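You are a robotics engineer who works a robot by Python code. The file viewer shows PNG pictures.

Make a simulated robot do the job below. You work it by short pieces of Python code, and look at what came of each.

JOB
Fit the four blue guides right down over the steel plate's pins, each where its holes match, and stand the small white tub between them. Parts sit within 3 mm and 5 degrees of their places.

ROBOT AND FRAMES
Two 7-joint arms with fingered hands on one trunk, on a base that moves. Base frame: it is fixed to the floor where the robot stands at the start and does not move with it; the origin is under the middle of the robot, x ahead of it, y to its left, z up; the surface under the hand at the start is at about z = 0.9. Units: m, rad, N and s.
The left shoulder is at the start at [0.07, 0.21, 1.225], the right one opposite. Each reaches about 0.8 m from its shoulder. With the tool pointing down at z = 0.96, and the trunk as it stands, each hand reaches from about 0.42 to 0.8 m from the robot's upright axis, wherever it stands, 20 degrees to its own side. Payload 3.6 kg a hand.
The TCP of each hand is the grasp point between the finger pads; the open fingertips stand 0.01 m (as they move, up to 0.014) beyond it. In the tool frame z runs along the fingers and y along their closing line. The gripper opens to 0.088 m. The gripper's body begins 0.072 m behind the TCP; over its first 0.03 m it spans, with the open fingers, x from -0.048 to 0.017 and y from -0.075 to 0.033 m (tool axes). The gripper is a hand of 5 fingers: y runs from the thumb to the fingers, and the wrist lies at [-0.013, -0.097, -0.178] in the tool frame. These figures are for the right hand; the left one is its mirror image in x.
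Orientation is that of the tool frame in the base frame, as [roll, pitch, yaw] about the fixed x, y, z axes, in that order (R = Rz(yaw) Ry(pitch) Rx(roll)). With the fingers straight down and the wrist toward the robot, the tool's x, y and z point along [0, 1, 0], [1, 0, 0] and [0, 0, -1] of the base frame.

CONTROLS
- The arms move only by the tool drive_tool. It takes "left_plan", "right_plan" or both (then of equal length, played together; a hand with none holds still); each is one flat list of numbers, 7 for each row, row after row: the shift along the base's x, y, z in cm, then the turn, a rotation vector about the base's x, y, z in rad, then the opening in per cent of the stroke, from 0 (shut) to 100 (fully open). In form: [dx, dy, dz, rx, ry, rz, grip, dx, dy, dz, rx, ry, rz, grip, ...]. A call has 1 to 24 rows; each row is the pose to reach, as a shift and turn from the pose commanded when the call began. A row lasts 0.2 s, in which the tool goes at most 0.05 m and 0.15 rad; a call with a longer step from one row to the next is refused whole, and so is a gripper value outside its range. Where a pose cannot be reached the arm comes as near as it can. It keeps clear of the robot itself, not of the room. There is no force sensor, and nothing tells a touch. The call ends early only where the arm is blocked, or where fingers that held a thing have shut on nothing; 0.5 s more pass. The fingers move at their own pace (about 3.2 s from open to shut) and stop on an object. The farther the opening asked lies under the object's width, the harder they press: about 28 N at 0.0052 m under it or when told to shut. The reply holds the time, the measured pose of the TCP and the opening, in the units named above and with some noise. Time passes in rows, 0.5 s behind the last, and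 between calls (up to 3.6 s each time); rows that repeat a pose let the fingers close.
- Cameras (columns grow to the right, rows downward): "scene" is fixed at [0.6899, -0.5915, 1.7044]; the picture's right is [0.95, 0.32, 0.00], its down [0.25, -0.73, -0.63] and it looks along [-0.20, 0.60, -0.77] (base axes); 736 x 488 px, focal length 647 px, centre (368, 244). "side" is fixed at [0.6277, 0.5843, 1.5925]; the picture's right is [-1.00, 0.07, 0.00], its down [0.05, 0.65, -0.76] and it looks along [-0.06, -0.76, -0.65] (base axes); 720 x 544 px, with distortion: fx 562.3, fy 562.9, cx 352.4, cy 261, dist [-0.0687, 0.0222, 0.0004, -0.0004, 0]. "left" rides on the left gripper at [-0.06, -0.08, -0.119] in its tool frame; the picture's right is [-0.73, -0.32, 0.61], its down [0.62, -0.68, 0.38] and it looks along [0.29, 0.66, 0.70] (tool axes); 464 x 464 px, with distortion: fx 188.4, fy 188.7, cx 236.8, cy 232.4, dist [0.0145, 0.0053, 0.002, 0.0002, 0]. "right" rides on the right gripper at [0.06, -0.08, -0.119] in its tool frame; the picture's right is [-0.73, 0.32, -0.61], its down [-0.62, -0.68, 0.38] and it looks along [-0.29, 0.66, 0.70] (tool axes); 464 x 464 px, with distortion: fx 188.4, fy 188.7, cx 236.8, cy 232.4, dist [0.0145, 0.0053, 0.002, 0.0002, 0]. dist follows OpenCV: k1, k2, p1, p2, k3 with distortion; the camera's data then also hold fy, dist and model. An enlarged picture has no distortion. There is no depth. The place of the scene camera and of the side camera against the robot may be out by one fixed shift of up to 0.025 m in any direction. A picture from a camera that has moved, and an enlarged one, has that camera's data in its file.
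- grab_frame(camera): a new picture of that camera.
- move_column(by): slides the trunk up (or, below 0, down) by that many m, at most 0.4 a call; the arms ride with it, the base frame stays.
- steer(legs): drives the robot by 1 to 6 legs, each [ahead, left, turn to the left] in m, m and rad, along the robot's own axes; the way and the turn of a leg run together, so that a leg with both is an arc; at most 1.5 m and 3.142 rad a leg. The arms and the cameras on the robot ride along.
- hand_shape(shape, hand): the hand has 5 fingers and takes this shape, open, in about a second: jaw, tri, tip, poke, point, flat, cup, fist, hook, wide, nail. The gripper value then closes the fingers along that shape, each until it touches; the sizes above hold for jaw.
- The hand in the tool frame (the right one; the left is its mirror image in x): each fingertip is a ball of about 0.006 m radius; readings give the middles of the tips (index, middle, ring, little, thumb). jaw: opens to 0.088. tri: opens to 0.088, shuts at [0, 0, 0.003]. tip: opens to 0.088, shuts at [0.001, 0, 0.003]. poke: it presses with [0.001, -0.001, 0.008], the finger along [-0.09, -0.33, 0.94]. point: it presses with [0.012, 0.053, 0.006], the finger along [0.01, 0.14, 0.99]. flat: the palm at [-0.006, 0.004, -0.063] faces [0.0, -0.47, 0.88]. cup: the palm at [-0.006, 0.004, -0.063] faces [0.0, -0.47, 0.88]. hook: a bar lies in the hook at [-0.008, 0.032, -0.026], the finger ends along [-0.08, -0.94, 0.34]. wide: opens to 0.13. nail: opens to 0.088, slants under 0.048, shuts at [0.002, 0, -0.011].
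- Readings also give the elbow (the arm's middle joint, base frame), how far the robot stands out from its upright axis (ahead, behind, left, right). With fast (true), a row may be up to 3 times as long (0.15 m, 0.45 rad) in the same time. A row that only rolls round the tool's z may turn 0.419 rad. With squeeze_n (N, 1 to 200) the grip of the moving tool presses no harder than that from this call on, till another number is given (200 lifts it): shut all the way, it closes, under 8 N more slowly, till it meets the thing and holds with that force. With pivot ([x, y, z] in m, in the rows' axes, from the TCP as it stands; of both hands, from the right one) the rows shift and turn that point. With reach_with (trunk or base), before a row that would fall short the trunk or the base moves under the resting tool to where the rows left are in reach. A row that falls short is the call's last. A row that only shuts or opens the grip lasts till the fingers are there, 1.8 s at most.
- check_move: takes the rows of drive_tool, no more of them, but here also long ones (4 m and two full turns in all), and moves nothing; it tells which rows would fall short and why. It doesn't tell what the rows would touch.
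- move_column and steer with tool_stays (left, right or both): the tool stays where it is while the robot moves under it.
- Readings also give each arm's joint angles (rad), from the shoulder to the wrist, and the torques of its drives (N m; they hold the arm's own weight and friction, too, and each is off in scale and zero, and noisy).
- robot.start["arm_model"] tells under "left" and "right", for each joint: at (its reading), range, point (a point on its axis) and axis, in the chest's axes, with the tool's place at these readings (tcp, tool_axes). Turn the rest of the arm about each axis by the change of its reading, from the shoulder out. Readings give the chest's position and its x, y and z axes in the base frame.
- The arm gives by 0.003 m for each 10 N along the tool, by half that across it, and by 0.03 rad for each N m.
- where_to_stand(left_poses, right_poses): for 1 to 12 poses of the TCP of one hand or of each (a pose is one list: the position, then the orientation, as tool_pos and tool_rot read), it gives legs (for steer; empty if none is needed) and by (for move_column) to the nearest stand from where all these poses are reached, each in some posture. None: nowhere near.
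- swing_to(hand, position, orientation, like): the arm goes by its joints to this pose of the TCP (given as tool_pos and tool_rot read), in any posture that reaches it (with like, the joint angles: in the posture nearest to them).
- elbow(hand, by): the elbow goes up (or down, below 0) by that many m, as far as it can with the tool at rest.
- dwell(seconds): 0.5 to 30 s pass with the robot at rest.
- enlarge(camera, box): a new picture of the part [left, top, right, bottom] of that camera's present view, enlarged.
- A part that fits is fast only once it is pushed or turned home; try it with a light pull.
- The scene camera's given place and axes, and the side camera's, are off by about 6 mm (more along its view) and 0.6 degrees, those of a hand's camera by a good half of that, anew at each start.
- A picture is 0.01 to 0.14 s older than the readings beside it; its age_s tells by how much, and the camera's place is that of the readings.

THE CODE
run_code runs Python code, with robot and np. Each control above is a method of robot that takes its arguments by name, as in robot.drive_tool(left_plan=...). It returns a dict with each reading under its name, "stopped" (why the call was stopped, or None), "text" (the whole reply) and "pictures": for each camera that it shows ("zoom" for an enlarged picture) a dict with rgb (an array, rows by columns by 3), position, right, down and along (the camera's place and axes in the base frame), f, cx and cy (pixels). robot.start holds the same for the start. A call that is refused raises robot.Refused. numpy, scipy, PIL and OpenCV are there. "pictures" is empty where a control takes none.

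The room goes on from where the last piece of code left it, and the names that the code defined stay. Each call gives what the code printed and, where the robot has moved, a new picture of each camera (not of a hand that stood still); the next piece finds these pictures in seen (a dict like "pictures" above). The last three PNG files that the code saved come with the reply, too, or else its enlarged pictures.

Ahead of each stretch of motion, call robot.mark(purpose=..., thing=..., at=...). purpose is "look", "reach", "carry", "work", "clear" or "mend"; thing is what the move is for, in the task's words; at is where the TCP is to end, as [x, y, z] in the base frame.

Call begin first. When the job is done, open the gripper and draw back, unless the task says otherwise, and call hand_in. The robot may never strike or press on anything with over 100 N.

Request:
begin()

```text
The code runs in /workdir/runs/start0.
time: 0.0
left_tool_pos: [0.5586, 0.1555, 1.1949]
left_tool_rot: [-3.139, 0.0, 1.572]
left_gripper_width: 0.0876
left_shape: jaw
left_fingertips: [[-0.0058, 0.0492, 0.0019], [0.0088, 0.0503, 0.0027], [0.0233, 0.05, 0.0003], [0.0359, 0.048, -0.016], [0.0, -0.0504, 0.0015]]
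left_joint angles: [1.96, 0.768, -1.599, 1.798, 1.34, -1.412, 1.051]
left_joint torques: [13.54, -2.18, 5.55, -1.87, -0.37, 0.18, -0.01]
left_elbow: [0.2954, 0.4016, 1.3161]
right_tool_pos: [0.493, -0.2818, 1.1362]
right_tool_rot: [-3.141, 0.001, 1.569]
right_gripper_width: 0.0879
right_shape: jaw
right_fingertips: [[0.0051, 0.0491, 0.0024], [-0.0095, 0.0496, 0.003], [-0.0226, 0.05, 0.0007], [-0.0355, 0.0481, -0.0156], [-0.0001, -0.0496, 0.0009]]
right_joint angles: [-0.356, 2.194, 0.386, 2.108, 1.508, -0.81, 0.99]
right_joint torques: [7.11, 4.4, 5.19, -2.37, -0.33, 0.36, -0.03]
right_elbow: [0.1599, -0.4531, 1.3909]
trunk travel left (down, up): [-0.761, 0.179]
robot x, y, heading: [-0.0018, -0.0001, 0.004]
stands out: [0.622, 0.267, 0.467, 0.533]
chest position: [0.0035, -0.0017, 1.225]
chest axes: [[1.0, 0.0, -0.0026], [0.0, 1.0, 0.0004], [0.0026, -0.0004, 1.0]]
at 0 s; pictures: scene, right, left, side
```

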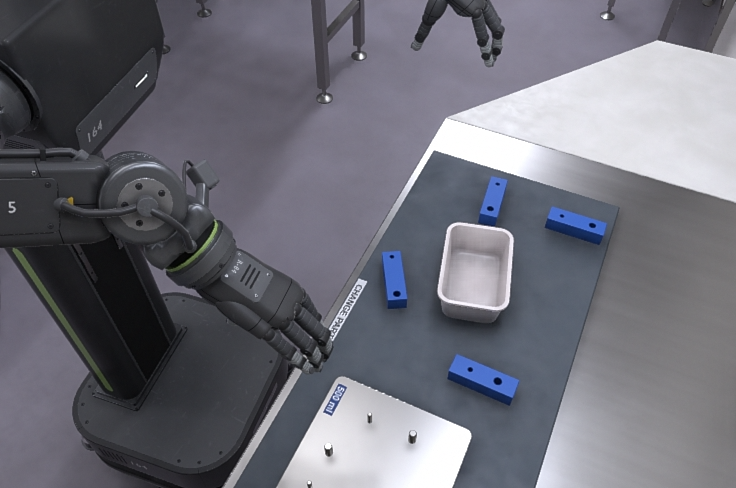

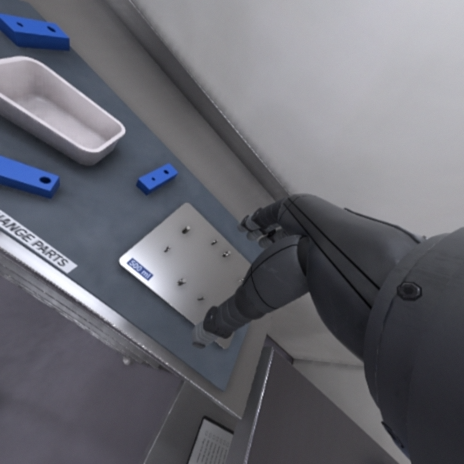

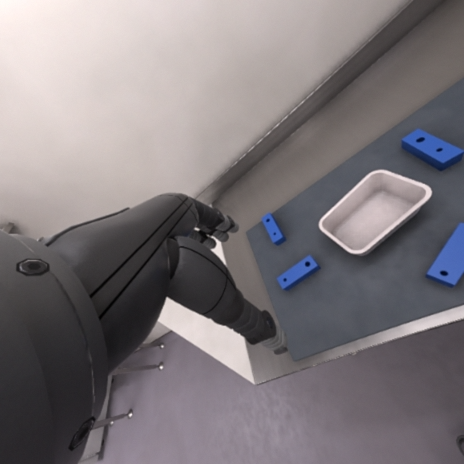

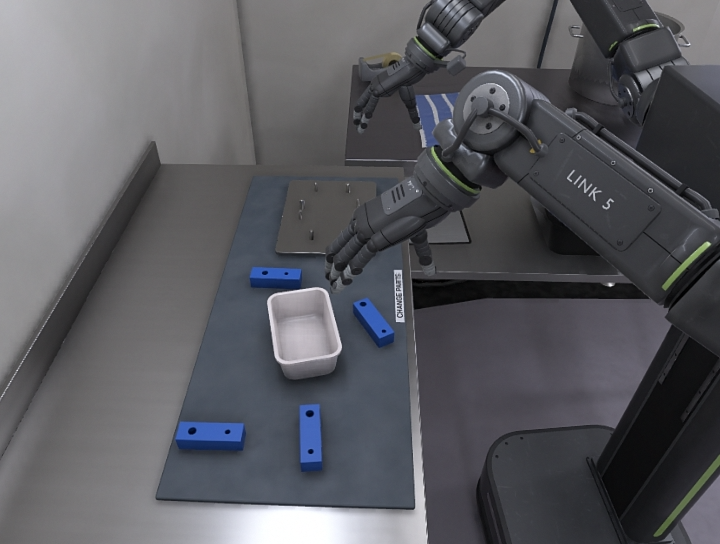

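```python
print(robot.start.keys())
for k,v in robot.start['pictures'].items():
    print(k,{a:(b if a!='rgb' else b.shape) for a,b in v.items()})
print(robot.start['arm_model'])
from PIL import Image
Z={}
def zoom(cam,box,name):
    r=robot.enlarge(camera=cam,box=box); p=r['pictures']['zoom']; Z[name]=p
    Image.fromarray(p['rgb']).save(name+'.png'); print(name,{a:(b if a!='rgb' else b.shape) for a,b in p.items()}); return p
zoom('side',[265,165,395,265],'side_plate')
zoom('right',[110,195,260,345],'right_plate')
zoom('scene',[270,360,490,488],'scene_plate')
```

```text
dict_keys(['stopped', 'text', 'time', 'left_tool_pos', 'left_tool_rot', 'left_gripper_width', 'left_shape', 'left_fingertips', 'left_joint angles', 'left_joint torques', 'left_elbow', 'right_tool_pos', 'right_tool_rot', 'right_gripper_width', 'right_shape', 'right_fingertips', 'right_joint angles', 'right_joint torques', 'right_elbow', 'trunk travel left (down, up)', 'robot x, y, heading', 'stands out', 'chest position', 'chest axes', 'pictures', 'arm_model'])
scene {'position': array([ 0.6899, -0.5915,  1.7044]), 'right': array([0.948 , 0.3182, 0.    ]), 'down': array([ 0.2461, -0.7332, -0.6339]), 'along': array([-0.2017,  0.601 , -0.7734]), 'f': 647.4, 'cx': 368.0, 'cy': 244.0, 'age_s': 0.12, 'rgb': (488, 736, 3)}
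right {'position': array([ 0.4138, -0.2223,  1.2533]), 'right': array([ 0.3234, -0.7263,  0.6067]), 'down': array([-0.6818, -0.6234, -0.3828]), 'along': array([ 0.6562, -0.2898, -0.6967]), 'f': 188.4, 'cx': 236.8, 'cy': 232.4, 'fy': 188.7, 'dist': array([0.0145, 0.0053, 0.002 , 0.0002, 0.    ]), 'model': 'radial', 'age_s': 0.118, 'rgb': (464, 464, 3)}
left {'position': array([0.4787, 0.094 , 1.3143]), 'right': array([-0.3235, -0.7256, -0.6074]), 'down': array([-0.6816,  0.6239, -0.3823]), 'along': array([ 0.6564,  0.2903, -0.6964]), 'f': 188.4, 'cx': 236.8, 'cy': 232.4, 'fy': 188.7, 'dist': array([0.0145, 0.0053, 0.002 , 0.0002, 0.    ]), 'model': 'radial', 'age_s': 0.122, 'rgb': (464, 464, 3)}
side {'position': array([0.6277, 0.5843, 1.5925]), 'right': array([-0.9973,  0.0732,  0.    ]), 'down': array([ 0.0474,  0.6452, -0.7626]), 'along': array([-0.0558, -0.7605, -0.6469]), 'f': 562.3, 'cx': 352.4, 'cy': 261.0, 'fy': 562.9, 'dist': array([-0.0687,  0.0222,  0.0004, -0.0004,  0.    ]), 'model': 'radial', 'age_s': 0.121, 'rgb': (544, 720, 3)}
{'left': {'at': [1.95913, 0.76777, -1.59837, 1.79699, 1.34059, -1.41267, 1.05139], 'range': [[-1.15192, 2.96706], [-0.40143, 2.56563], [-2.56563, 2.56563], [0.03491, 2.51327], [-2.86234, 2.86234], [-1.41372, 1.41372], [-3.00197, 3.00197]], 'point': [[0.0668, 0.1428, 0.0003], [0.0668, 0.2108, 0.0002], [0.128, 0.2747, 0.0254], [0.2898, 0.4029, 0.0912], [0.3583, 0.3381, 0.1166], [0.4547, 0.1685, 0.1506], [0.4879, 0.1685, 0.1068]], 'axis': [[0.0, -1.0, 0.0004], [-0.3811, 0.0004, 0.9245], [-0.6651, -0.6947, -0.2739], [0.3633, 0.0194, -0.9315], [-0.4866, 0.8566, -0.1719], [-0.6907, -0.4976, -0.5247], [-0.6049, 0.0, 0.7963]], 'slides': [False, False, False, False, False, False, False], 'tcp': [0.5522, 0.1559, -0.0268], 'tool_axes': [[-0.0012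, 1.0, -0.0008], [1.0, 0.0012, 0.0038], [0.0038, -0.0008, -1.0]]}, 'right': {'at': [-0.35552, 2.1937, 0.38642, 2.10853, 1.50709, -0.80931, 0.98908], 'range': [[-1.15192, 2.96706], [-0.40143, 2.56563], [-2.56563, 2.56563], [0.03491, 2.51327], [-2.86234, 2.86234], [-1.41372, 1.41372], [-3.00197, 3.00197]], 'point': [[0.0668, -0.1419, 0.0004], [0.0668, -0.2098, 0.0004], [0.0854, -0.2845, 0.0508], [0.157, -0.4525, 0.1675], [0.245, -0.4132, 0.1519], [0.3904, -0.2934, 0.0907], [0.4237, -0.2934, 0.0469]], 'axis': [[0.0, -1.0, 0.0004], [-0.9384, 0.0001, 0.3457], [0.2017, -0.8119, 0.5478], [-0.0935, 0.5408, 0.836], [0.7341, 0.6047, -0.309], [0.6653, -0.5492, 0.5058], [0.6051, -0.0003, -0.7961]], 'slides': [False, False, False, False, False, False, False], 'tcp': [0.488, -0.2809, -0.0867], 'tool_axes': [[0.0, 1.0, -0.0004], [1.0, 0.0, 0.0041], [0.0041, -0.0004, -1.0]]}}
side_plate {'position': array([0.6277, 0.5843, 1.5925]), 'right': array([-0.9973,  0.0732,  0.    ]), 'down': array([ 0.0474,  0.6452, -0.7626]), 'along': array([-0.0558, -0.7605, -0.6469]), 'f': 3063.1, 'cx': 482.4, 'cy': 524.5, 'age_s': 0.121, 'rgb': (546, 720, 3)}
right_plate {'position': array([ 0.4138, -0.2223,  1.2533]), 'right': array([ 0.3234, -0.7263,  0.6067]), 'down': array([-0.6818, -0.6234, -0.3828]), 'along': array([ 0.6562, -0.2898, -0.6967]), 'f': 586.1, 'cx': 391.8, 'cy': 116.9, 'age_s': 0.118, 'rgb': (464, 464, 3)}
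scene_plate {'position': array([ 0.6899, -0.5915,  1.7044]), 'right': array([0.948 , 0.3182, 0.    ]), 'down': array([ 0.2461, -0.7332, -0.6339]), 'along': array([-0.2017,  0.601 , -0.7734]), 'f': 2165.7, 'cx': 327.9, 'cy': -328.3, 'age_s': 0.12, 'rgb': (488, 736, 3)}
at 0 s; pictures: side_plate.png, right_plate.png, scene_plate.png
```

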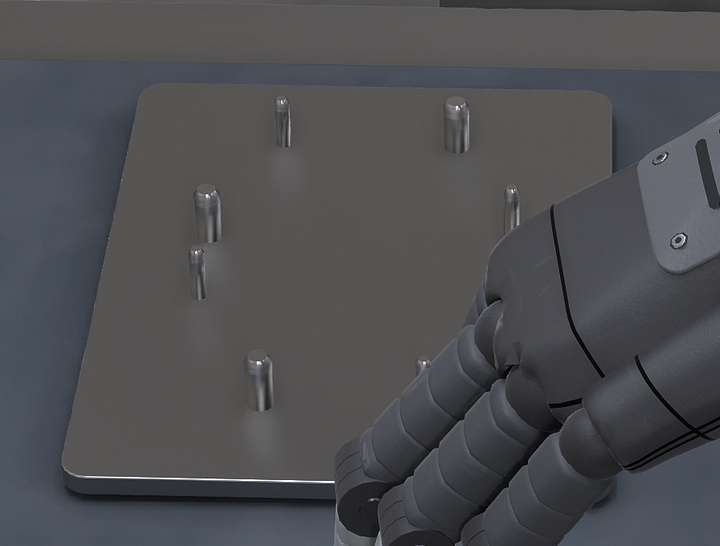

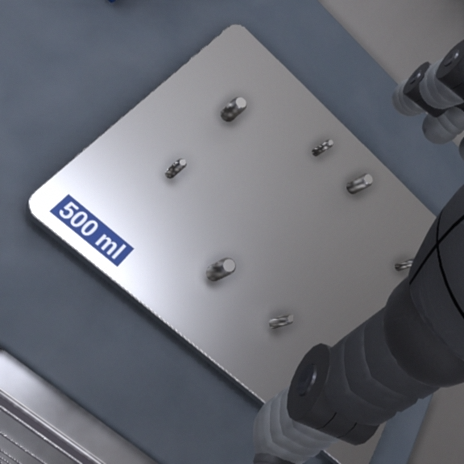

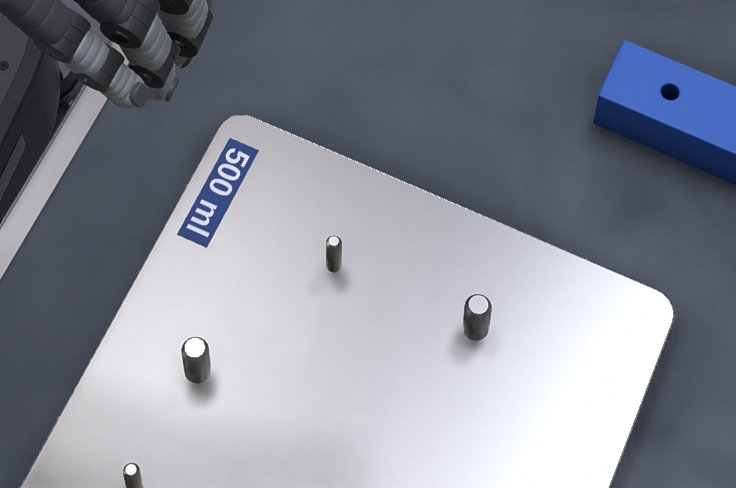

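```python
zoom('side',[235,250,335,310],'side_A')
zoom('side',[325,285,425,355],'side_B')
zoom('side',[165,395,335,485],'side_CD')
```

```text
side_A {'position': array([0.6277, 0.5843, 1.5925]), 'right': array([-0.9973,  0.0732,  0.    ]), 'down': array([ 0.0474,  0.6452, -0.7626]), 'along': array([-0.0558, -0.7605, -0.6469]), 'f': 4036.0, 'cx': 845.0, 'cy': 136.8, 'age_s': 0.121, 'rgb': (546, 720, 3)}
side_B {'position': array([0.6277, 0.5843, 1.5925]), 'right': array([-0.9973,  0.0732,  0.    ]), 'down': array([ 0.0474,  0.6452, -0.7626]), 'along': array([-0.0558, -0.7605, -0.6469]), 'f': 4036.0, 'cx': 196.9, 'cy': -151.0, 'age_s': 0.121, 'rgb': (546, 720, 3)}
side_CD {'position': array([0.6277, 0.5843, 1.5925]), 'right': array([-0.9973,  0.0732,  0.    ]), 'down': array([ 0.0474,  0.6452, -0.7626]), 'along': array([-0.0558, -0.7605, -0.6469]), 'f': 2339.1, 'cx': 792.4, 'cy': -479.5, 'age_s': 0.121, 'rgb': (546, 720, 3)}
at 0 s; pictures: side_A.png, side_B.png, side_CD.png
```

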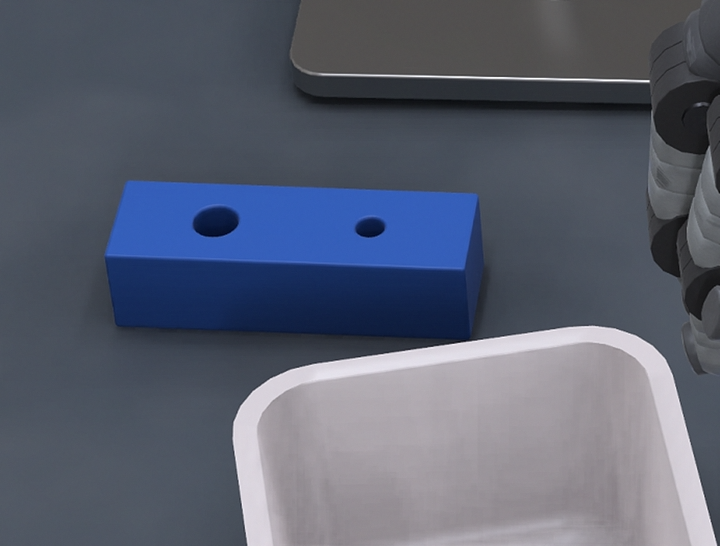

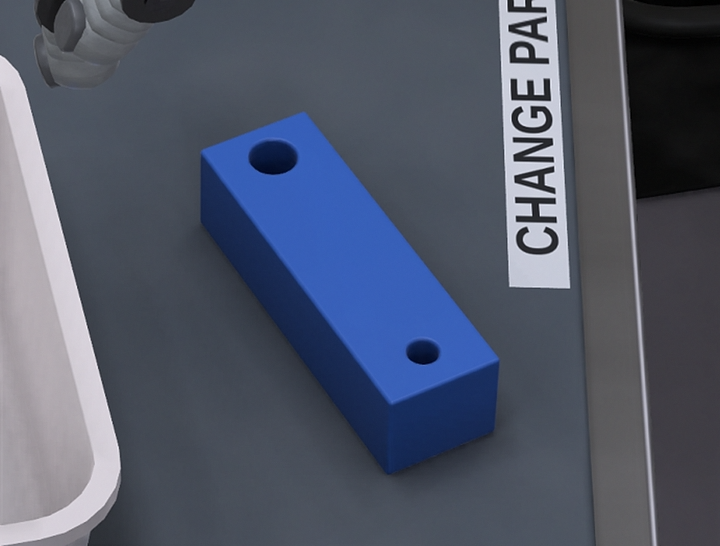

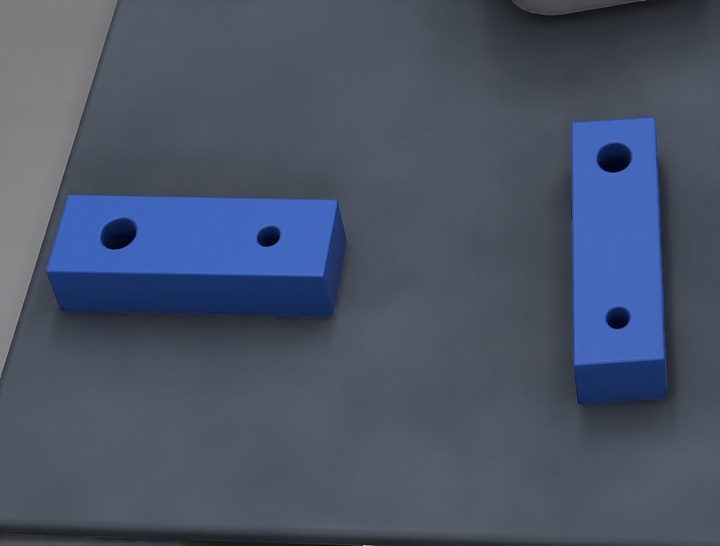

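```python
zoom('scene',[425,340,545,420],'scene_A')
zoom('scene',[335,240,455,320],'scene_B')
zoom('scene',[465,160,615,260],'scene_CD')
```

```text
scene_A {'position': array([ 0.6899, -0.5915,  1.7044]), 'right': array([0.948 , 0.3182, 0.    ]), 'down': array([ 0.2461, -0.7332, -0.6339]), 'along': array([-0.2017,  0.601 , -0.7734]), 'f': 3948.9, 'cx': -345.7, 'cy': -585.6, 'age_s': 0.12, 'rgb': (488, 736, 3)}
scene_B {'position': array([ 0.6899, -0.5915,  1.7044]), 'right': array([0.948 , 0.3182, 0.    ]), 'down': array([ 0.2461, -0.7332, -0.6339]), 'along': array([-0.2017,  0.601 , -0.7734]), 'f': 3948.9, 'cx': 203.3, 'cy': 24.4, 'age_s': 0.12, 'rgb': (488, 736, 3)}
scene_CD {'position': array([ 0.6899, -0.5915,  1.7044]), 'right': array([0.948 , 0.3182, 0.    ]), 'down': array([ 0.2461, -0.7332, -0.6339]), 'along': array([-0.2017,  0.601 , -0.7734]), 'f': 3159.1, 'cx': -471.4, 'cy': 409.9, 'age_s': 0.12, 'rgb': (488, 736, 3)}
at 0 s; pictures: scene_A.png, scene_B.png, scene_CD.png
```

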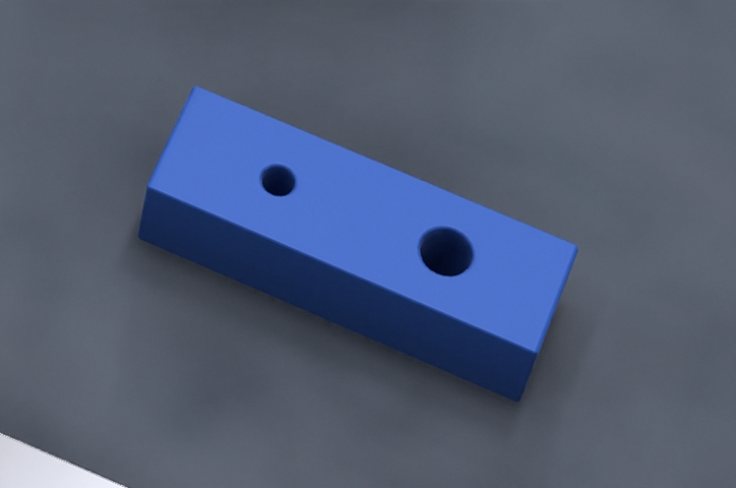

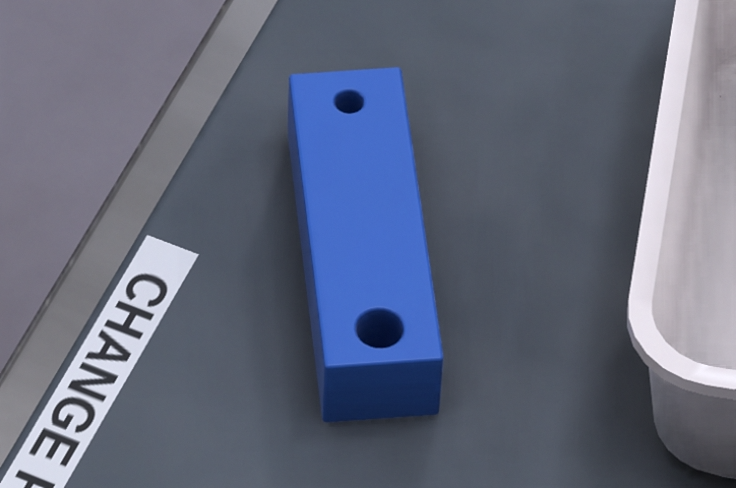

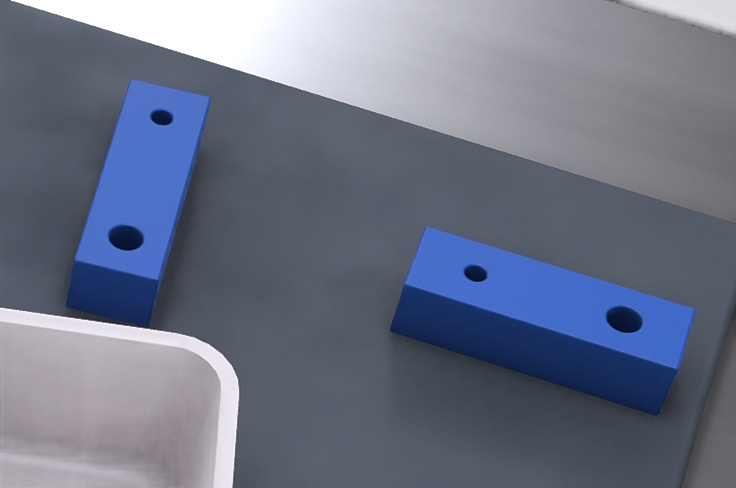

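```python
zoom('left',[245,205,335,295],'left_CD')
zoom('left',[384,110,464,190],'left_A')
zoom('right',[120,140,200,220],'right_A')
```

```text
left_CD {'position': array([0.4787, 0.094 , 1.3143]), 'right': array([-0.3235, -0.7256, -0.6074]), 'down': array([-0.6816,  0.6239, -0.3823]), 'along': array([ 0.6564,  0.2903, -0.6964]), 'f': 974.5, 'cx': -42.1, 'cy': 141.6, 'age_s': 0.122, 'rgb': (464, 464, 3)}
left_A {'position': array([0.4787, 0.094 , 1.3143]), 'right': array([-0.3235, -0.7256, -0.6074]), 'down': array([-0.6816,  0.6239, -0.3823]), 'along': array([ 0.6564,  0.2903, -0.6964]), 'f': 1108.8, 'cx': -842.3, 'cy': 708.8, 'age_s': 0.122, 'rgb': (464, 464, 3)}
right_A {'position': array([ 0.4138, -0.2223,  1.2533]), 'right': array([ 0.3234, -0.7263,  0.6067]), 'down': array([-0.6818, -0.6234, -0.3828]), 'along': array([ 0.6562, -0.2898, -0.6967]), 'f': 1095.5, 'cx': 676.4, 'cy': 535.9, 'age_s': 0.118, 'rgb': (464, 464, 3)}
at 0 s; pictures: left_CD.png, left_A.png, right_A.png
```

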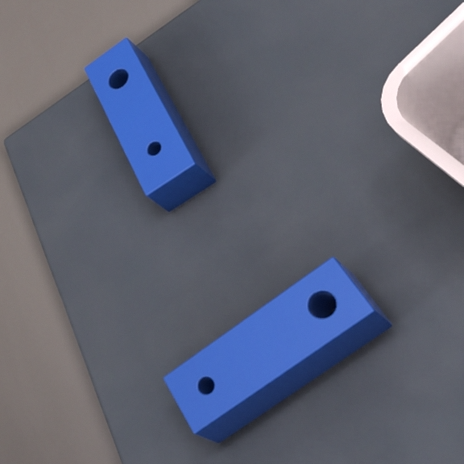

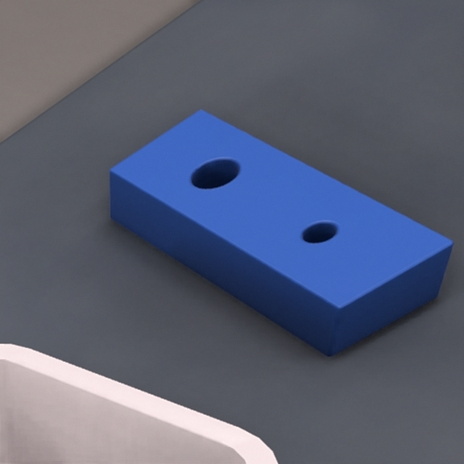

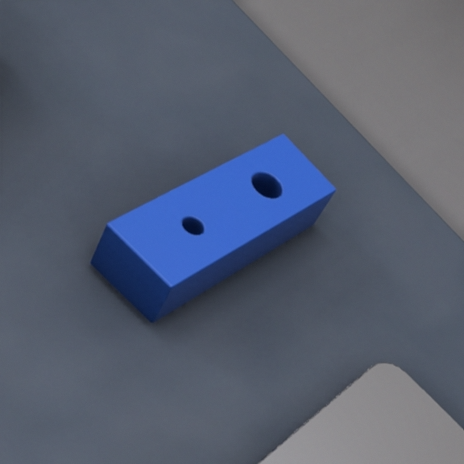

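```python
zoom('right',[0,0,80,80],'right_D')
zoom('right',[0,135,80,215],'right_B')
zoom('left',[384,215,464,295],'left_B')
```

```text
right_D {'position': array([ 0.4138, -0.2223,  1.2533]), 'right': array([ 0.3234, -0.7263,  0.6067]), 'down': array([-0.6818, -0.6234, -0.3828]), 'along': array([ 0.6562, -0.2898, -0.6967]), 'f': 1141.1, 'cx': 1370.9, 'cy': 1347.8, 'age_s': 0.118, 'rgb': (464, 464, 3)}
right_B {'position': array([ 0.4138, -0.2223,  1.2533]), 'right': array([ 0.3234, -0.7263,  0.6067]), 'down': array([-0.6818, -0.6234, -0.3828]), 'along': array([ 0.6562, -0.2898, -0.6967]), 'f': 1109.9, 'cx': 1355.2, 'cy': 566.0, 'age_s': 0.118, 'rgb': (464, 464, 3)}
left_B {'position': array([0.4787, 0.094 , 1.3143]), 'right': array([-0.3235, -0.7256, -0.6074]), 'down': array([-0.6816,  0.6239, -0.3823]), 'along': array([ 0.6564,  0.2903, -0.6964]), 'f': 1109.9, 'cx': -845.3, 'cy': 102.5, 'age_s': 0.122, 'rgb': (464, 464, 3)}
at 0 s; pictures: right_D.png, right_B.png, left_B.png
```

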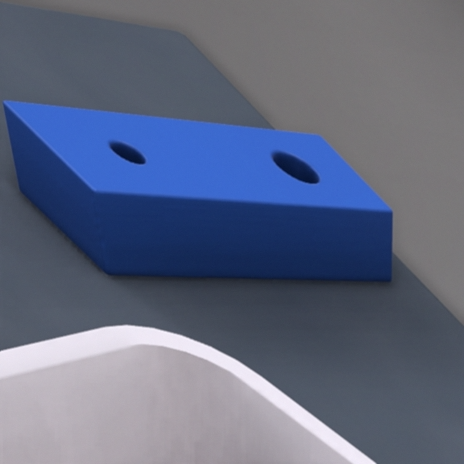

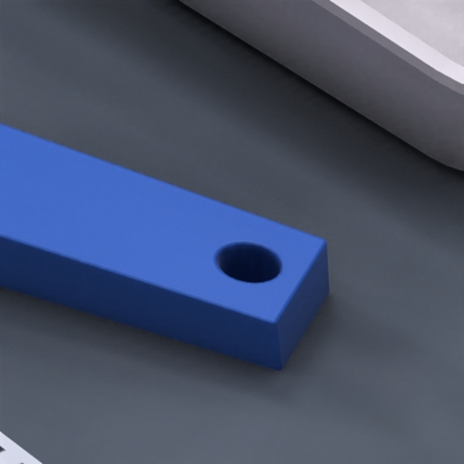

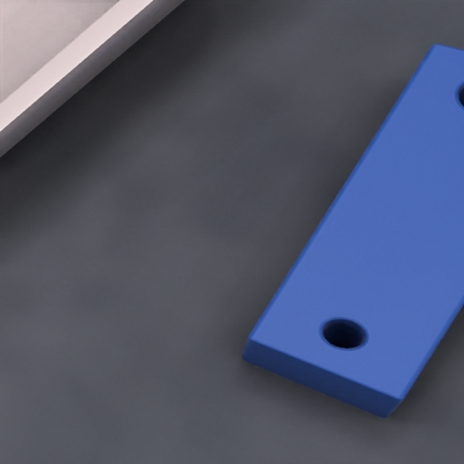

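```python
zoom('side',[245,280,365,385],'side_T')
zoom('scene',[405,212,555,332],'scene_T')
zoom('left',[310,150,440,280],'left_T')
```

```text
side_T {'position': array([0.6277, 0.5843, 1.5925]), 'right': array([-0.9973,  0.0732,  0.    ]), 'down': array([ 0.0474,  0.6452, -0.7626]), 'along': array([-0.0558, -0.7605, -0.6469]), 'f': 2911.3, 'cx': 606.8, 'cy': -98.5, 'age_s': 0.121, 'rgb': (546, 720, 3)}
scene_T {'position': array([ 0.6899, -0.5915,  1.7044]), 'right': array([0.948 , 0.3182, 0.    ]), 'down': array([ 0.2461, -0.7332, -0.6339]), 'along': array([-0.2017,  0.601 , -0.7734]), 'f': 2632.6, 'cx': -87.5, 'cy': 130.1, 'age_s': 0.12, 'rgb': (488, 736, 3)}
left_T {'position': array([0.4787, 0.094 , 1.3143]), 'right': array([-0.3235, -0.7256, -0.6074]), 'down': array([-0.6816,  0.6239, -0.3823]), 'along': array([ 0.6564,  0.2903, -0.6964]), 'f': 675.9, 'cx': -255.1, 'cy': 294.5, 'age_s': 0.122, 'rgb': (464, 464, 3)}
at 0 s; pictures: side_T.png, scene_T.png, left_T.png
```

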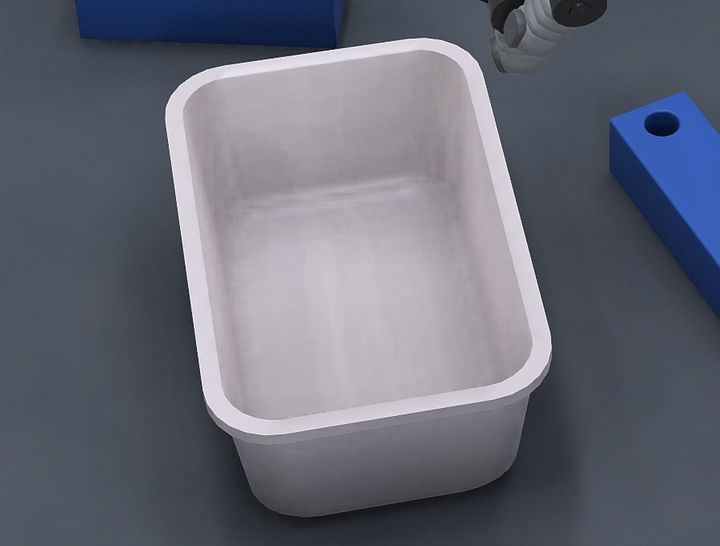

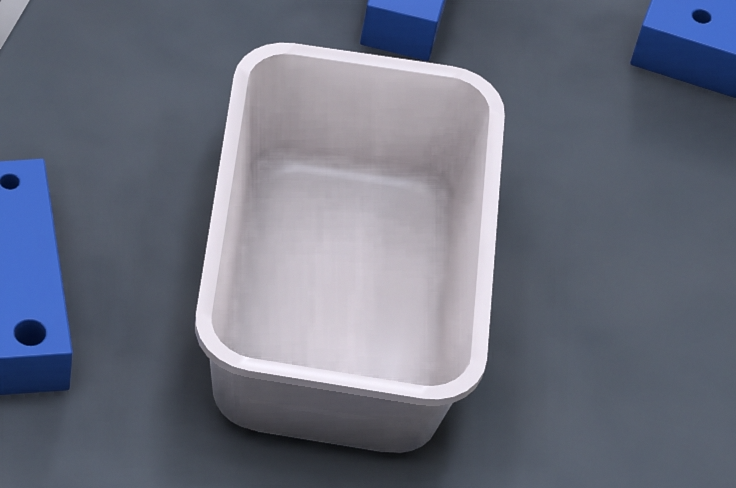

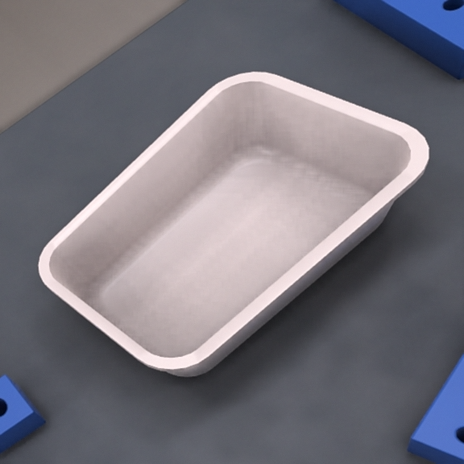

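```python
import cv2
from scipy.optimize import least_squares
from scipy.spatial.transform import Rotation as Rot
from scipy import ndimage as ndi
np.set_printoptions(precision=4,suppress=True,linewidth=160)
def camR(p):
    M=np.array([p['right'],p['down'],p['along']]).T
    u,s,vt=np.linalg.svd(M); return u@vt
def campose(p,c=None):
    R=camR(p); t=np.array(p['position'],float)
    if c is not None:
        t=t+R@c[:3]; R=R@Rot.from_rotvec(c[3:6]).as_matrix()
    return R,t
def proj(p,X,c=None):
    R,t=campose(p,c); Y=(np.atleast_2d(X)-t)@R
    x=Y[:,0]/Y[:,2]; y=Y[:,1]/Y[:,2]
    if 'dist' in p:
        k1,k2,p1,p2,k3=p['dist']; r2=x*x+y*y; g=1+k1*r2+k2*r2*r2
        x,y=x*g+2*p1*x*y+p2*(r2+2*x*x), y*g+p1*(r2+2*y*y)+2*p2*x*y
    return np.stack([p['f']*x+p['cx'],p.get('fy',p['f'])*y+p['cy']],1)
def ray(p,uv,c=None):
    R,t=campose(p,c)
    if 'dist' in p:
        K=np.array([[p['f'],0,p['cx']],[0,p['fy'],p['cy']],[0,0,1]])
        x,y=cv2.undistortPoints(np.array([[uv]],float),K,np.array(p['dist']))[0,0]
    else: x,y=(uv[0]-p['cx'])/p['f'],(uv[1]-p['cy'])/p['f']
    d=R@np.array([x,y,1]); return t,d/np.linalg.norm(d)
def onz(p,uv,z,c=None):
    t,d=ray(p,uv,c); return t+d*(z-t[2])/d[2]
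obs={
'side_A':{'A+-':(127,181),'A--':(479,194),'A-+':(465,268),'A++':(106,255),'a++':(116,325),'a-+':(470,338),'Ab':(216,220.5),'As':(370,226.5)},
'scene_A':{'A-+':(195,87),'A++':(578,246),'A+-':(537,353),'A--':(148,186),'a--':(139,237),'a+-':(519,402),'Ab':(446,251),'As':(278,180)},
'left_A':{'A+-':(202,109),'A++':(110,169),'A-+':(338,309),'A--':(454,241),'Ab':(216,173),'As':(320,232),'a++':(111,220),'a-+':(331,356),'a--':(436,299)},
'right_A':{'A++':(284,133),'A+-':(336,188),'A--':(172,288),'A-+':(108,223),'Ab':(267,185),'As':(193,225.5),'a-+':(91,264),'a--':(154,322)},
'side_B':{'Bb':(273,156.5),'Bs':(423,351.5),'B++':(201,151),'B+-':(305,112),'B--':(500,360),'B-+':(390,405),'b-+':(389,475),'b--':(494,431)},
'scene_B':{'Bb':(380,327.5),'Bs':(349,101),'B++':(443,358),'B+-':(324,366),'B--':(290,74),'B-+':(400,67),'b++':(438,413),'b+-':(323,421)},
'right_B':{'Bb':(248,262),'B++':(327,240),'B+-':(277,322),'b+-':(281,370),'b++':(329,291)},
'left_B':{'Bs':(344,333),'B-+':(249,339),'B--':(402,400),'B++':(435,44)},
'side_CD':{'Cb':(614,157),'Cs':(618,317.5),'C++':(572,123),'C+-':(655,118),'C--':(665,359),'C-+':(575,365),'Db':(119,233),'Ds':(268.5,236),'D+-':(68,195),'D--':(337,200),'D-+':(324,276),'D++':(47,271)},
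'scene_CD':{'Cb':(126,237),'Cs':(161.5,117),'C++':(160,279),'C+-':(75,260),'C--':(131,80),'C-+':(210,97),'Db':(624,319),'Ds':(475.5,273),'D+-':(677,368),'D--':(405,285),'D-+':(427,227),'D++':(694,310)},
'left_CD':{'Cb':(322,304),'Cs':(206,385),'C++':(333,257),'C+-':(375,310),'C--':(194,433),'C-+':(164,379),'Db':(118.5,78.5),'Ds':(154,148.5),'D+-':(128,38),'D--':(196,163),'D-+':(147,195),'D++':(85,68)},
'right_D':{'Db':(296,167.5),'Ds':(127,152),'D+-':(392,211),'D--':(94,191),'D-+':(3,101),'D++':(320,135)},
# pin tops: N = +y pair, S = -y pair, F = far (+x) pair, R = near pair
'side_plate':{'Nb':(258.5,355),'Ns':(423,359),'Fs':(196,250),'Fb':(206.5,189),'Ss':(282,99),'Sb':(456.5,101),'Rs':(512,188)},
'right_plate':{'Nb':(240,103),'Ns':(182,162),'Fs':(329.5,143),'Fb':(367,179.5),'Rb':(228,265),'Rs':(289,319)},
'scene_plate':{'Nb':(478,303),'Ns':(333.5,241),'Rb':(195,346.5),'Rs':(131,469)},
}
cams=['scene','side','left','right']
names=sorted({k for o in obs.values() for k in o})
names=[n for n in names if sum(n in o for o in obs.values())>=2]
X0=[]
for n in names:
    z=next(k for k,o in obs.items() if n in o); X0.append(onz(Z[z],obs[z][n],0.92))
def res(v):
    C={c:v[6*i:6*i+6] for i,c in enumerate(cams)}; X=v[24:].reshape(-1,3); r=[]
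    for z,o in obs.items():
        ks=[k for k in o if k in names]
        r.append((proj(Z[z],X[[names.index(k) for k in ks]],C[z.split('_')[0]])-np.array([o[k] for k in ks])).ravel()/0.7)
    for c in cams:
        s=[.015]*3+[.007]*3 if c in('scene','side') else [.002]*3+[.004]*3
        r.append(C[c]/s)
    return np.concatenate(r)
s=least_squares(res,np.r_[np.zeros(24),np.ravel(X0)],x_scale=0.01)
C={c:s.x[6*i:6*i+6] for i,c in enumerate(cams)}; P=dict(zip(names,s.x[24:].reshape(-1,3)))
print(np.sqrt(np.mean(s.fun**2)),C)
for n in names: print(n,P[n])
for g in 'ABCDNFR': print(g,np.linalg.norm(P[g+'b']-P[g+'s']))
for k in ('Ss','Sb'): print(k,onz(Z['side_plate'],obs['side_plate'][k],P['Nb'][2],C['side']))
```

```text
0.7690703367782822 {'scene': array([ 0.0034, -0.0009,  0.0209,  0.0027, -0.0072, -0.0034]), 'side': array([ 0.0067,  0.0033,  0.0009, -0.0099,  0.0039, -0.0011]), 'left': array([-0.0003, -0.0003,  0.0018,  0.0025, -0.0014,  0.0029]), 'right': array([ 0.001 ,  0.001 , -0.0015,  0.0009,  0.0026, -0.0042])}
A++ [ 0.7424 -0.1405  0.932 ]
A+- [ 0.7389 -0.1676  0.9318]
A-+ [ 0.6566 -0.1292  0.9319]
A-- [ 0.6529 -0.1563  0.932 ]
Ab [ 0.7163 -0.1509  0.9322]
As [ 0.679  -0.1459  0.9322]
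B++ [ 0.5688 -0.0652  0.9323]
B+- [ 0.5438 -0.0763  0.9324]
B-+ [0.5339 0.0143 0.9324]
B-- [0.5089 0.0034 0.9326]
Bb [ 0.5524 -0.0617  0.9326]
Bs [ 0.5253 -0.0001  0.9328]
C++ [0.6575 0.1281 0.9327]
C+- [0.6301 0.1277 0.9324]
C-+ [0.6567 0.2147 0.9328]
C-- [0.6298 0.2146 0.9327]
Cb [0.6437 0.1424 0.9331]
Cs [0.6435 0.2    0.9331]
D++ [0.8213 0.1703 0.9324]
D+- [0.8187 0.1434 0.9323]
D-+ [0.735  0.1786 0.9326]
D-- [0.7325 0.1516 0.9324]
Db [0.8006 0.1587 0.9326]
Ds [0.7532 0.1634 0.9327]
Fb [ 0.65   -0.3594  0.9392]
Fs [ 0.6542 -0.322   0.9386]
Nb [ 0.6329 -0.2564  0.9401]
Ns [ 0.5761 -0.2504  0.9398]
Rb [ 0.5421 -0.3043  0.9394]
Rs [ 0.5369 -0.3519  0.9393]
a++ [ 0.7424 -0.1404  0.9085]
a-+ [ 0.6564 -0.1296  0.9088]
a-- [ 0.6532 -0.1559  0.9085]
b++ [ 0.5686 -0.0652  0.9092]
b+- [ 0.5437 -0.0763  0.9098]
A 0.037689636988308954
B 0.06728453981398169
C 0.057590310110412796
D 0.04768201334959839
N 0.057149058622499
F 0.037647327436512376
R 0.047958796597423144
Ss [ 0.6206 -0.4172  0.9401]
Sb [ 0.5536 -0.4111  0.9401]
at 0 s; pictures: none, as the robot has not moved
```

```python
AM=robot.start['arm_model']
def Rpsi(psi):
    a=np.radians(psi); y=np.array([np.cos(a),np.sin(a),0]); z=np.array([0,0,-1.]); return np.array([np.cross(y,z),y,z]).T
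def rpy(R): return Rot.from_matrix(R).as_euler('xyz')
def fk(h,q):
    m=AM[h]; R=np.eye(3); t=np.zeros(3); pts=[];axs=[]
    for i in range(7):
        p=np.array(m['point'][i]); a=np.array(m['axis'][i]); a=a/np.linalg.norm(a)
        pts.append(R@p+t); axs.append(R@a)
        Ri=cv2.Rodrigues(a*(q[i]-m['at'][i]))[0]
        t=t+R@(p-Ri@p); R=R@Ri
    return R@np.array(m['tcp'])+t, R@np.array(m['tool_axes']).T, np.array(pts),np.array(axs)
def ik(h,p,R,q0,n=80,marg=0.05):
    rg=np.array(AM[h]['range']); q=np.array(q0,float); lo=rg[:,0]+marg; hi=rg[:,1]-marg; lo[3]=0.35
    q=np.clip(q,lo,hi)
    for it in range(n):
        t,Rt,pts,axs=fk(h,q); e=np.r_[p-t,0.3*Rot.from_matrix(R@Rt.T).as_rotvec()]
        if np.linalg.norm(e)<3e-4: break
        J=np.r_[np.cross(axs,t-pts).T,0.3*axs.T]
        for k in range(2):
            dq=J.T@np.linalg.solve(J@J.T+4e-4*np.eye(6),e)
            b=((q<=lo+1e-6)&(dq<0))|((q>=hi-1e-6)&(dq>0)); J[:,b]=0
        dq*=min(1,0.3/(np.abs(dq).max()+1e-9)); q=np.clip(q+dq,lo,hi)
    return q,np.linalg.norm(e)
T={'A':('right',[.698,-.148,.925],82.4),'F':('right',[.652,-.341,.933],-6.3),
   'C':('right',[.644,.171,.925],0),'N':('right',[.6045,-.253,.933],84),
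   'B':('left',[.539,-.031,.925],23.7),'S':('left',[.587,-.414,.933],-96),
   'D':('left',[.777,.161,.925],-95.6),'R':('left',[.5395,-.328,.933],-6.2),
   'Br':('right',[.539,-.031,.925],23.7),'Sr':('right',[.587,-.414,.933],-96),
   'Dr':('right',[.777,.161,.925],84.4),'Rr':('right',[.5395,-.328,.933],173.8),
   'Cl':('left',[.644,.171,.925],0),'Nl':('left',[.6045,-.253,.933],84),}
for k,(h,p,psi) in T.items():
    r=robot.where_to_stand(**{h+'_poses':[list(p)+list(rpy(Rpsi(psi)))]}); print(k,r['text'])
for uv in [(410,200),(424,540)]: print('edge',onz(robot.start['pictures']['side'],uv,0.905,C['side']))
for z in (0,0.1,0.2,0.3): print(z,onz(robot.start['pictures']['side'],(482,490),z,C['side']),onz(robot.start['pictures']['side'],(540,428),z,C['side']),onz(robot.start['pictures']['scene'],(150,462),z,C['scene']))
```

```text
A legs: [[0.15, 0.0, 0.0]]
by: -0.1
F legs: [[0.075, 0.0, 0.0]]
by: 0.0
C legs: [[0.15, 0.075, 0.0]]
by: 0.0
N legs: [[0.075, -0.075, 0.0]]
by: 0.0
B legs: []
by: 0.0
S legs: [[0.15, -0.3, 0.0]]
by: 0.0
D legs: [[0.15, 0.075, 0.0], [0.0, 0.0, -0.524]]
by: -0.1
R legs: [[0.15, -0.15, 0.0]]
by: 0.0
Br legs: []
by: 0.0
Sr legs: [[0.075, 0.0, 0.0]]
by: 0.0
Dr legs: [[0.225, 0.225, 0.0], [0.0, 0.0, 0.262]]
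by: 0.0
Rr legs: [[0.15, 0.0, 0.0]]
by: 0.0
Cl legs: []
by: -0.1
Nl legs: [[0.15, -0.3, 0.0]]
by: 0.0
edge [ 0.4218 -0.3912  0.905 ]
edge [0.5122 0.3118 0.905 ]
0 [ 0.1716 -0.1822  0.    ] [-0.069  -0.3742  0.    ] [-0.0726 -0.1565  0.    ]
0.1 [ 0.1999 -0.1338  0.1   ] [-0.0255 -0.3138  0.1   ] [-0.0275 -0.1815  0.1   ]
0.2 [ 0.2282 -0.0855  0.2   ] [ 0.0179 -0.2533  0.2   ] [ 0.0176 -0.2064  0.2   ]
0.3 [ 0.2565 -0.0371  0.3   ] [ 0.0613 -0.1929  0.3   ] [ 0.0627 -0.2313  0.3   ]
at 0 s; pictures: scene, side
```

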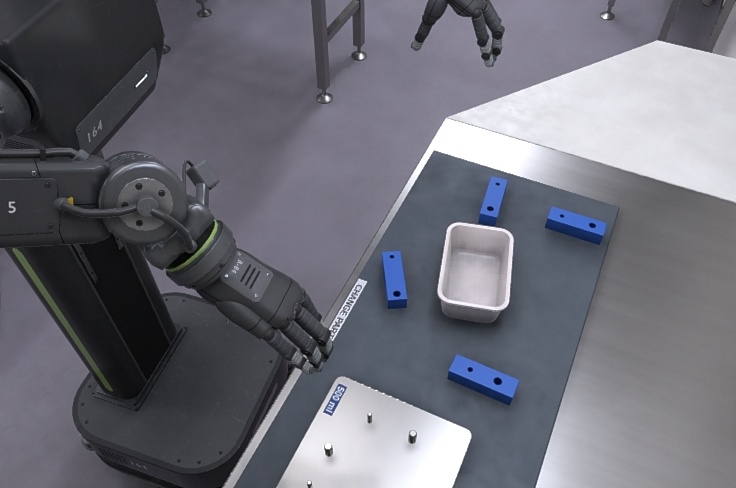

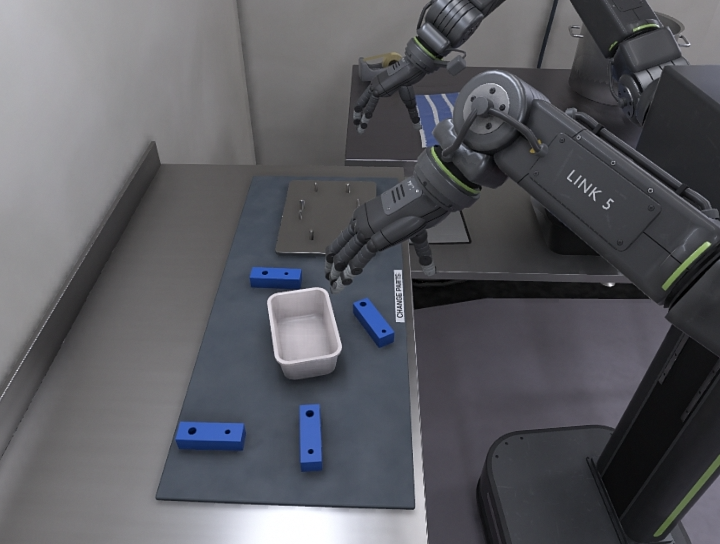

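```python
SP=robot.start['pictures']
def tri(rs):
    A=np.zeros((3,3));b=np.zeros(3)
    for t,d in rs: M=np.eye(3)-np.outer(d,d); A+=M; b+=M@t
    x=np.linalg.solve(A,b); return x,[round(float(np.linalg.norm(np.cross(x-t,d))),4) for t,d in rs]
print('side table corner',tri([ray(SP['side'],(346,160),C['side']),ray(SP['right'],(273,347),C['right'])]))
print('bench corner',tri([ray(SP['side'],(404,166),C['side']),ray(SP['right'],(240,417),C['right'])]))
for z in (0.2,0.3,0.4,0.5): print(z,onz(SP['side'],(420,277),z,C['side']),onz(SP['side'],(620,281),z,C['side']),onz(SP['right'],(183,382),z,C['right']))
rng=np.random.default_rng(0)
def tochest(base,p,R):
    Rb=Rot.from_euler('z',base[2]).as_matrix(); return Rb.T@(np.array(p)-[base[0],base[1],base[3]])-[0.004,0,0],Rb.T@R
def wristdist(h,base,p,psi):
    pc,Rc=tochest(base,p,Rpsi(psi)); s=1 if h=='right' else -1
    w=pc+Rc@np.array([-.013*s,-.097,-.178]); return np.linalg.norm(w-np.array(AM[h]['point'][1]))
for b in [(0.17,0,-0.13,1.225),(0.18,-0.1,-0.13,1.225),(0.17,-0.15,-0.3,1.225),(0.17,-0.1,-0.5,1.225),(0.17,-0.05,-0.6,1.225),(0.2,0.08,-0.13,1.225),(0.17,0,0.2,1.225)]:
    print(b,{k:round(float(wristdist(h,b,p,psi)),2) for k,(h,p,psi) in T.items()})
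for q4 in (0.035,0.35,0.6,0.8):
    q=np.array(AM['left']['at']); q[3]=q4; pts=fk('left',q)[2]; print(q4,np.linalg.norm(pts[5]-pts[1]))
zoom('scene',[0,250,360,488],'scene_base');zoom('right',[0,200,300,464],'right_base');zoom('side',[340,0,720,330],'side_tab')
```

```text
side table corner (array([ 0.5473, -0.5742,  0.9009]), [0.0016, 0.0016])
bench corner (array([ 0.4167, -0.5178,  0.9119]), [0.0001, 0.0001])
0.2 [ 0.2553 -0.9072  0.2   ] [-0.4812 -0.8314  0.2   ] [ 0.4456 -0.7455  0.2   ]
0.3 [ 0.2816 -0.7997  0.3   ] [-0.4018 -0.7294  0.3   ] [ 0.4425 -0.696   0.3   ]
0.4 [ 0.3079 -0.6922  0.4   ] [-0.3225 -0.6274  0.4   ] [ 0.4393 -0.6465  0.4   ]
0.5 [ 0.3343 -0.5848  0.5   ] [-0.2432 -0.5253  0.5   ] [ 0.4362 -0.5969  0.5   ]
(0.17, 0, -0.13, 1.225) {'A': 0.5, 'F': 0.38, 'C': 0.52, 'N': 0.43, 'B': 0.34, 'S': 0.63, 'D': 0.55, 'R': 0.55, 'Br': 0.3, 'Sr': 0.4, 'Dr': 0.64, 'Rr': 0.45, 'Cl': 0.31, 'Nl': 0.64}
(0.18, -0.1, -0.13, 1.225) {'A': 0.5, 'F': 0.35, 'C': 0.59, 'N': 0.4, 'B': 0.26, 'S': 0.55, 'D': 0.56, 'R': 0.45, 'Br': 0.35, 'Sr': 0.38, 'Dr': 0.69, 'Rr': 0.43, 'Cl': 0.31, 'Nl': 0.55}
(0.17, -0.15, -0.3, 1.225) {'A': 0.55, 'F': 0.4, 'C': 0.66, 'N': 0.45, 'B': 0.21, 'S': 0.48, 'D': 0.56, 'R': 0.38, 'Br': 0.42, 'Sr': 0.43, 'Dr': 0.75, 'Rr': 0.48, 'Cl': 0.32, 'Nl': 0.49}
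(0.17, -0.1, -0.5, 1.225) {'A': 0.58, 'F': 0.44, 'C': 0.64, 'N': 0.49, 'B': 0.2, 'S': 0.48, 'D': 0.52, 'R': 0.39, 'Br': 0.42, 'Sr': 0.47, 'Dr': 0.76, 'Rr': 0.52, 'Cl': 0.28, 'Nl': 0.48}
(0.17, -0.05, -0.6, 1.225) {'A': 0.6, 'F': 0.47, 'C': 0.62, 'N': 0.52, 'B': 0.21, 'S': 0.49, 'D': 0.5, 'R': 0.42, 'Br': 0.41, 'Sr': 0.49, 'Dr': 0.76, 'Rr': 0.54, 'Cl': 0.25, 'Nl': 0.5}
(0.2, 0.08, -0.13, 1.225) {'A': 0.48, 'F': 0.39, 'C': 0.44, 'N': 0.44, 'B': 0.39, 'S': 0.68, 'D': 0.52, 'R': 0.61, 'Br': 0.25, 'Sr': 0.4, 'Dr': 0.59, 'Rr': 0.45, 'Cl': 0.29, 'Nl': 0.7}
(0.17, 0, 0.2, 1.225) {'A': 0.44, 'F': 0.33, 'C': 0.46, 'N': 0.38, 'B': 0.39, 'S': 0.69, 'D': 0.62, 'R': 0.59, 'Br': 0.24, 'Sr': 0.35, 'Dr': 0.57, 'Rr': 0.4, 'Cl': 0.37, 'Nl': 0.7}
0.035 0.5988521620019475
0.35 0.5989503884334673
0.6 0.5884695349467808
0.8 0.5734652013304349
scene_base {'position': array([ 0.6899, -0.5915,  1.7044]), 'right': array([0.948 , 0.3182, 0.    ]), 'down': array([ 0.2461, -0.7332, -0.6339]), 'along': array([-0.2017,  0.601 , -0.7734]), 'f': 1323.5, 'cx': 752.4, 'cy': -10.8, 'age_s': 0.12, 'rgb': (488, 736, 3)}
right_base {'position': array([ 0.4138, -0.2223,  1.2533]), 'right': array([ 0.3234, -0.7263,  0.6067]), 'down': array([-0.6818, -0.6234, -0.3828]), 'along': array([ 0.6562, -0.2898, -0.6967]), 'f': 298.9, 'cx': 363.8, 'cy': 98.9, 'age_s': 0.118, 'rgb': (464, 464, 3)}
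side_tab {'position': array([0.6277, 0.5843, 1.5925]), 'right': array([-0.9973,  0.0732,  0.    ]), 'down': array([ 0.0474,  0.6452, -0.7626]), 'along': array([-0.0558, -0.7605, -0.6469]), 'f': 898.7, 'cx': 95.9, 'cy': 433.3, 'age_s': 0.121, 'rgb': (546, 720, 3)}
at 0 s; pictures: scene_base.png, right_base.png, side_tab.png
```

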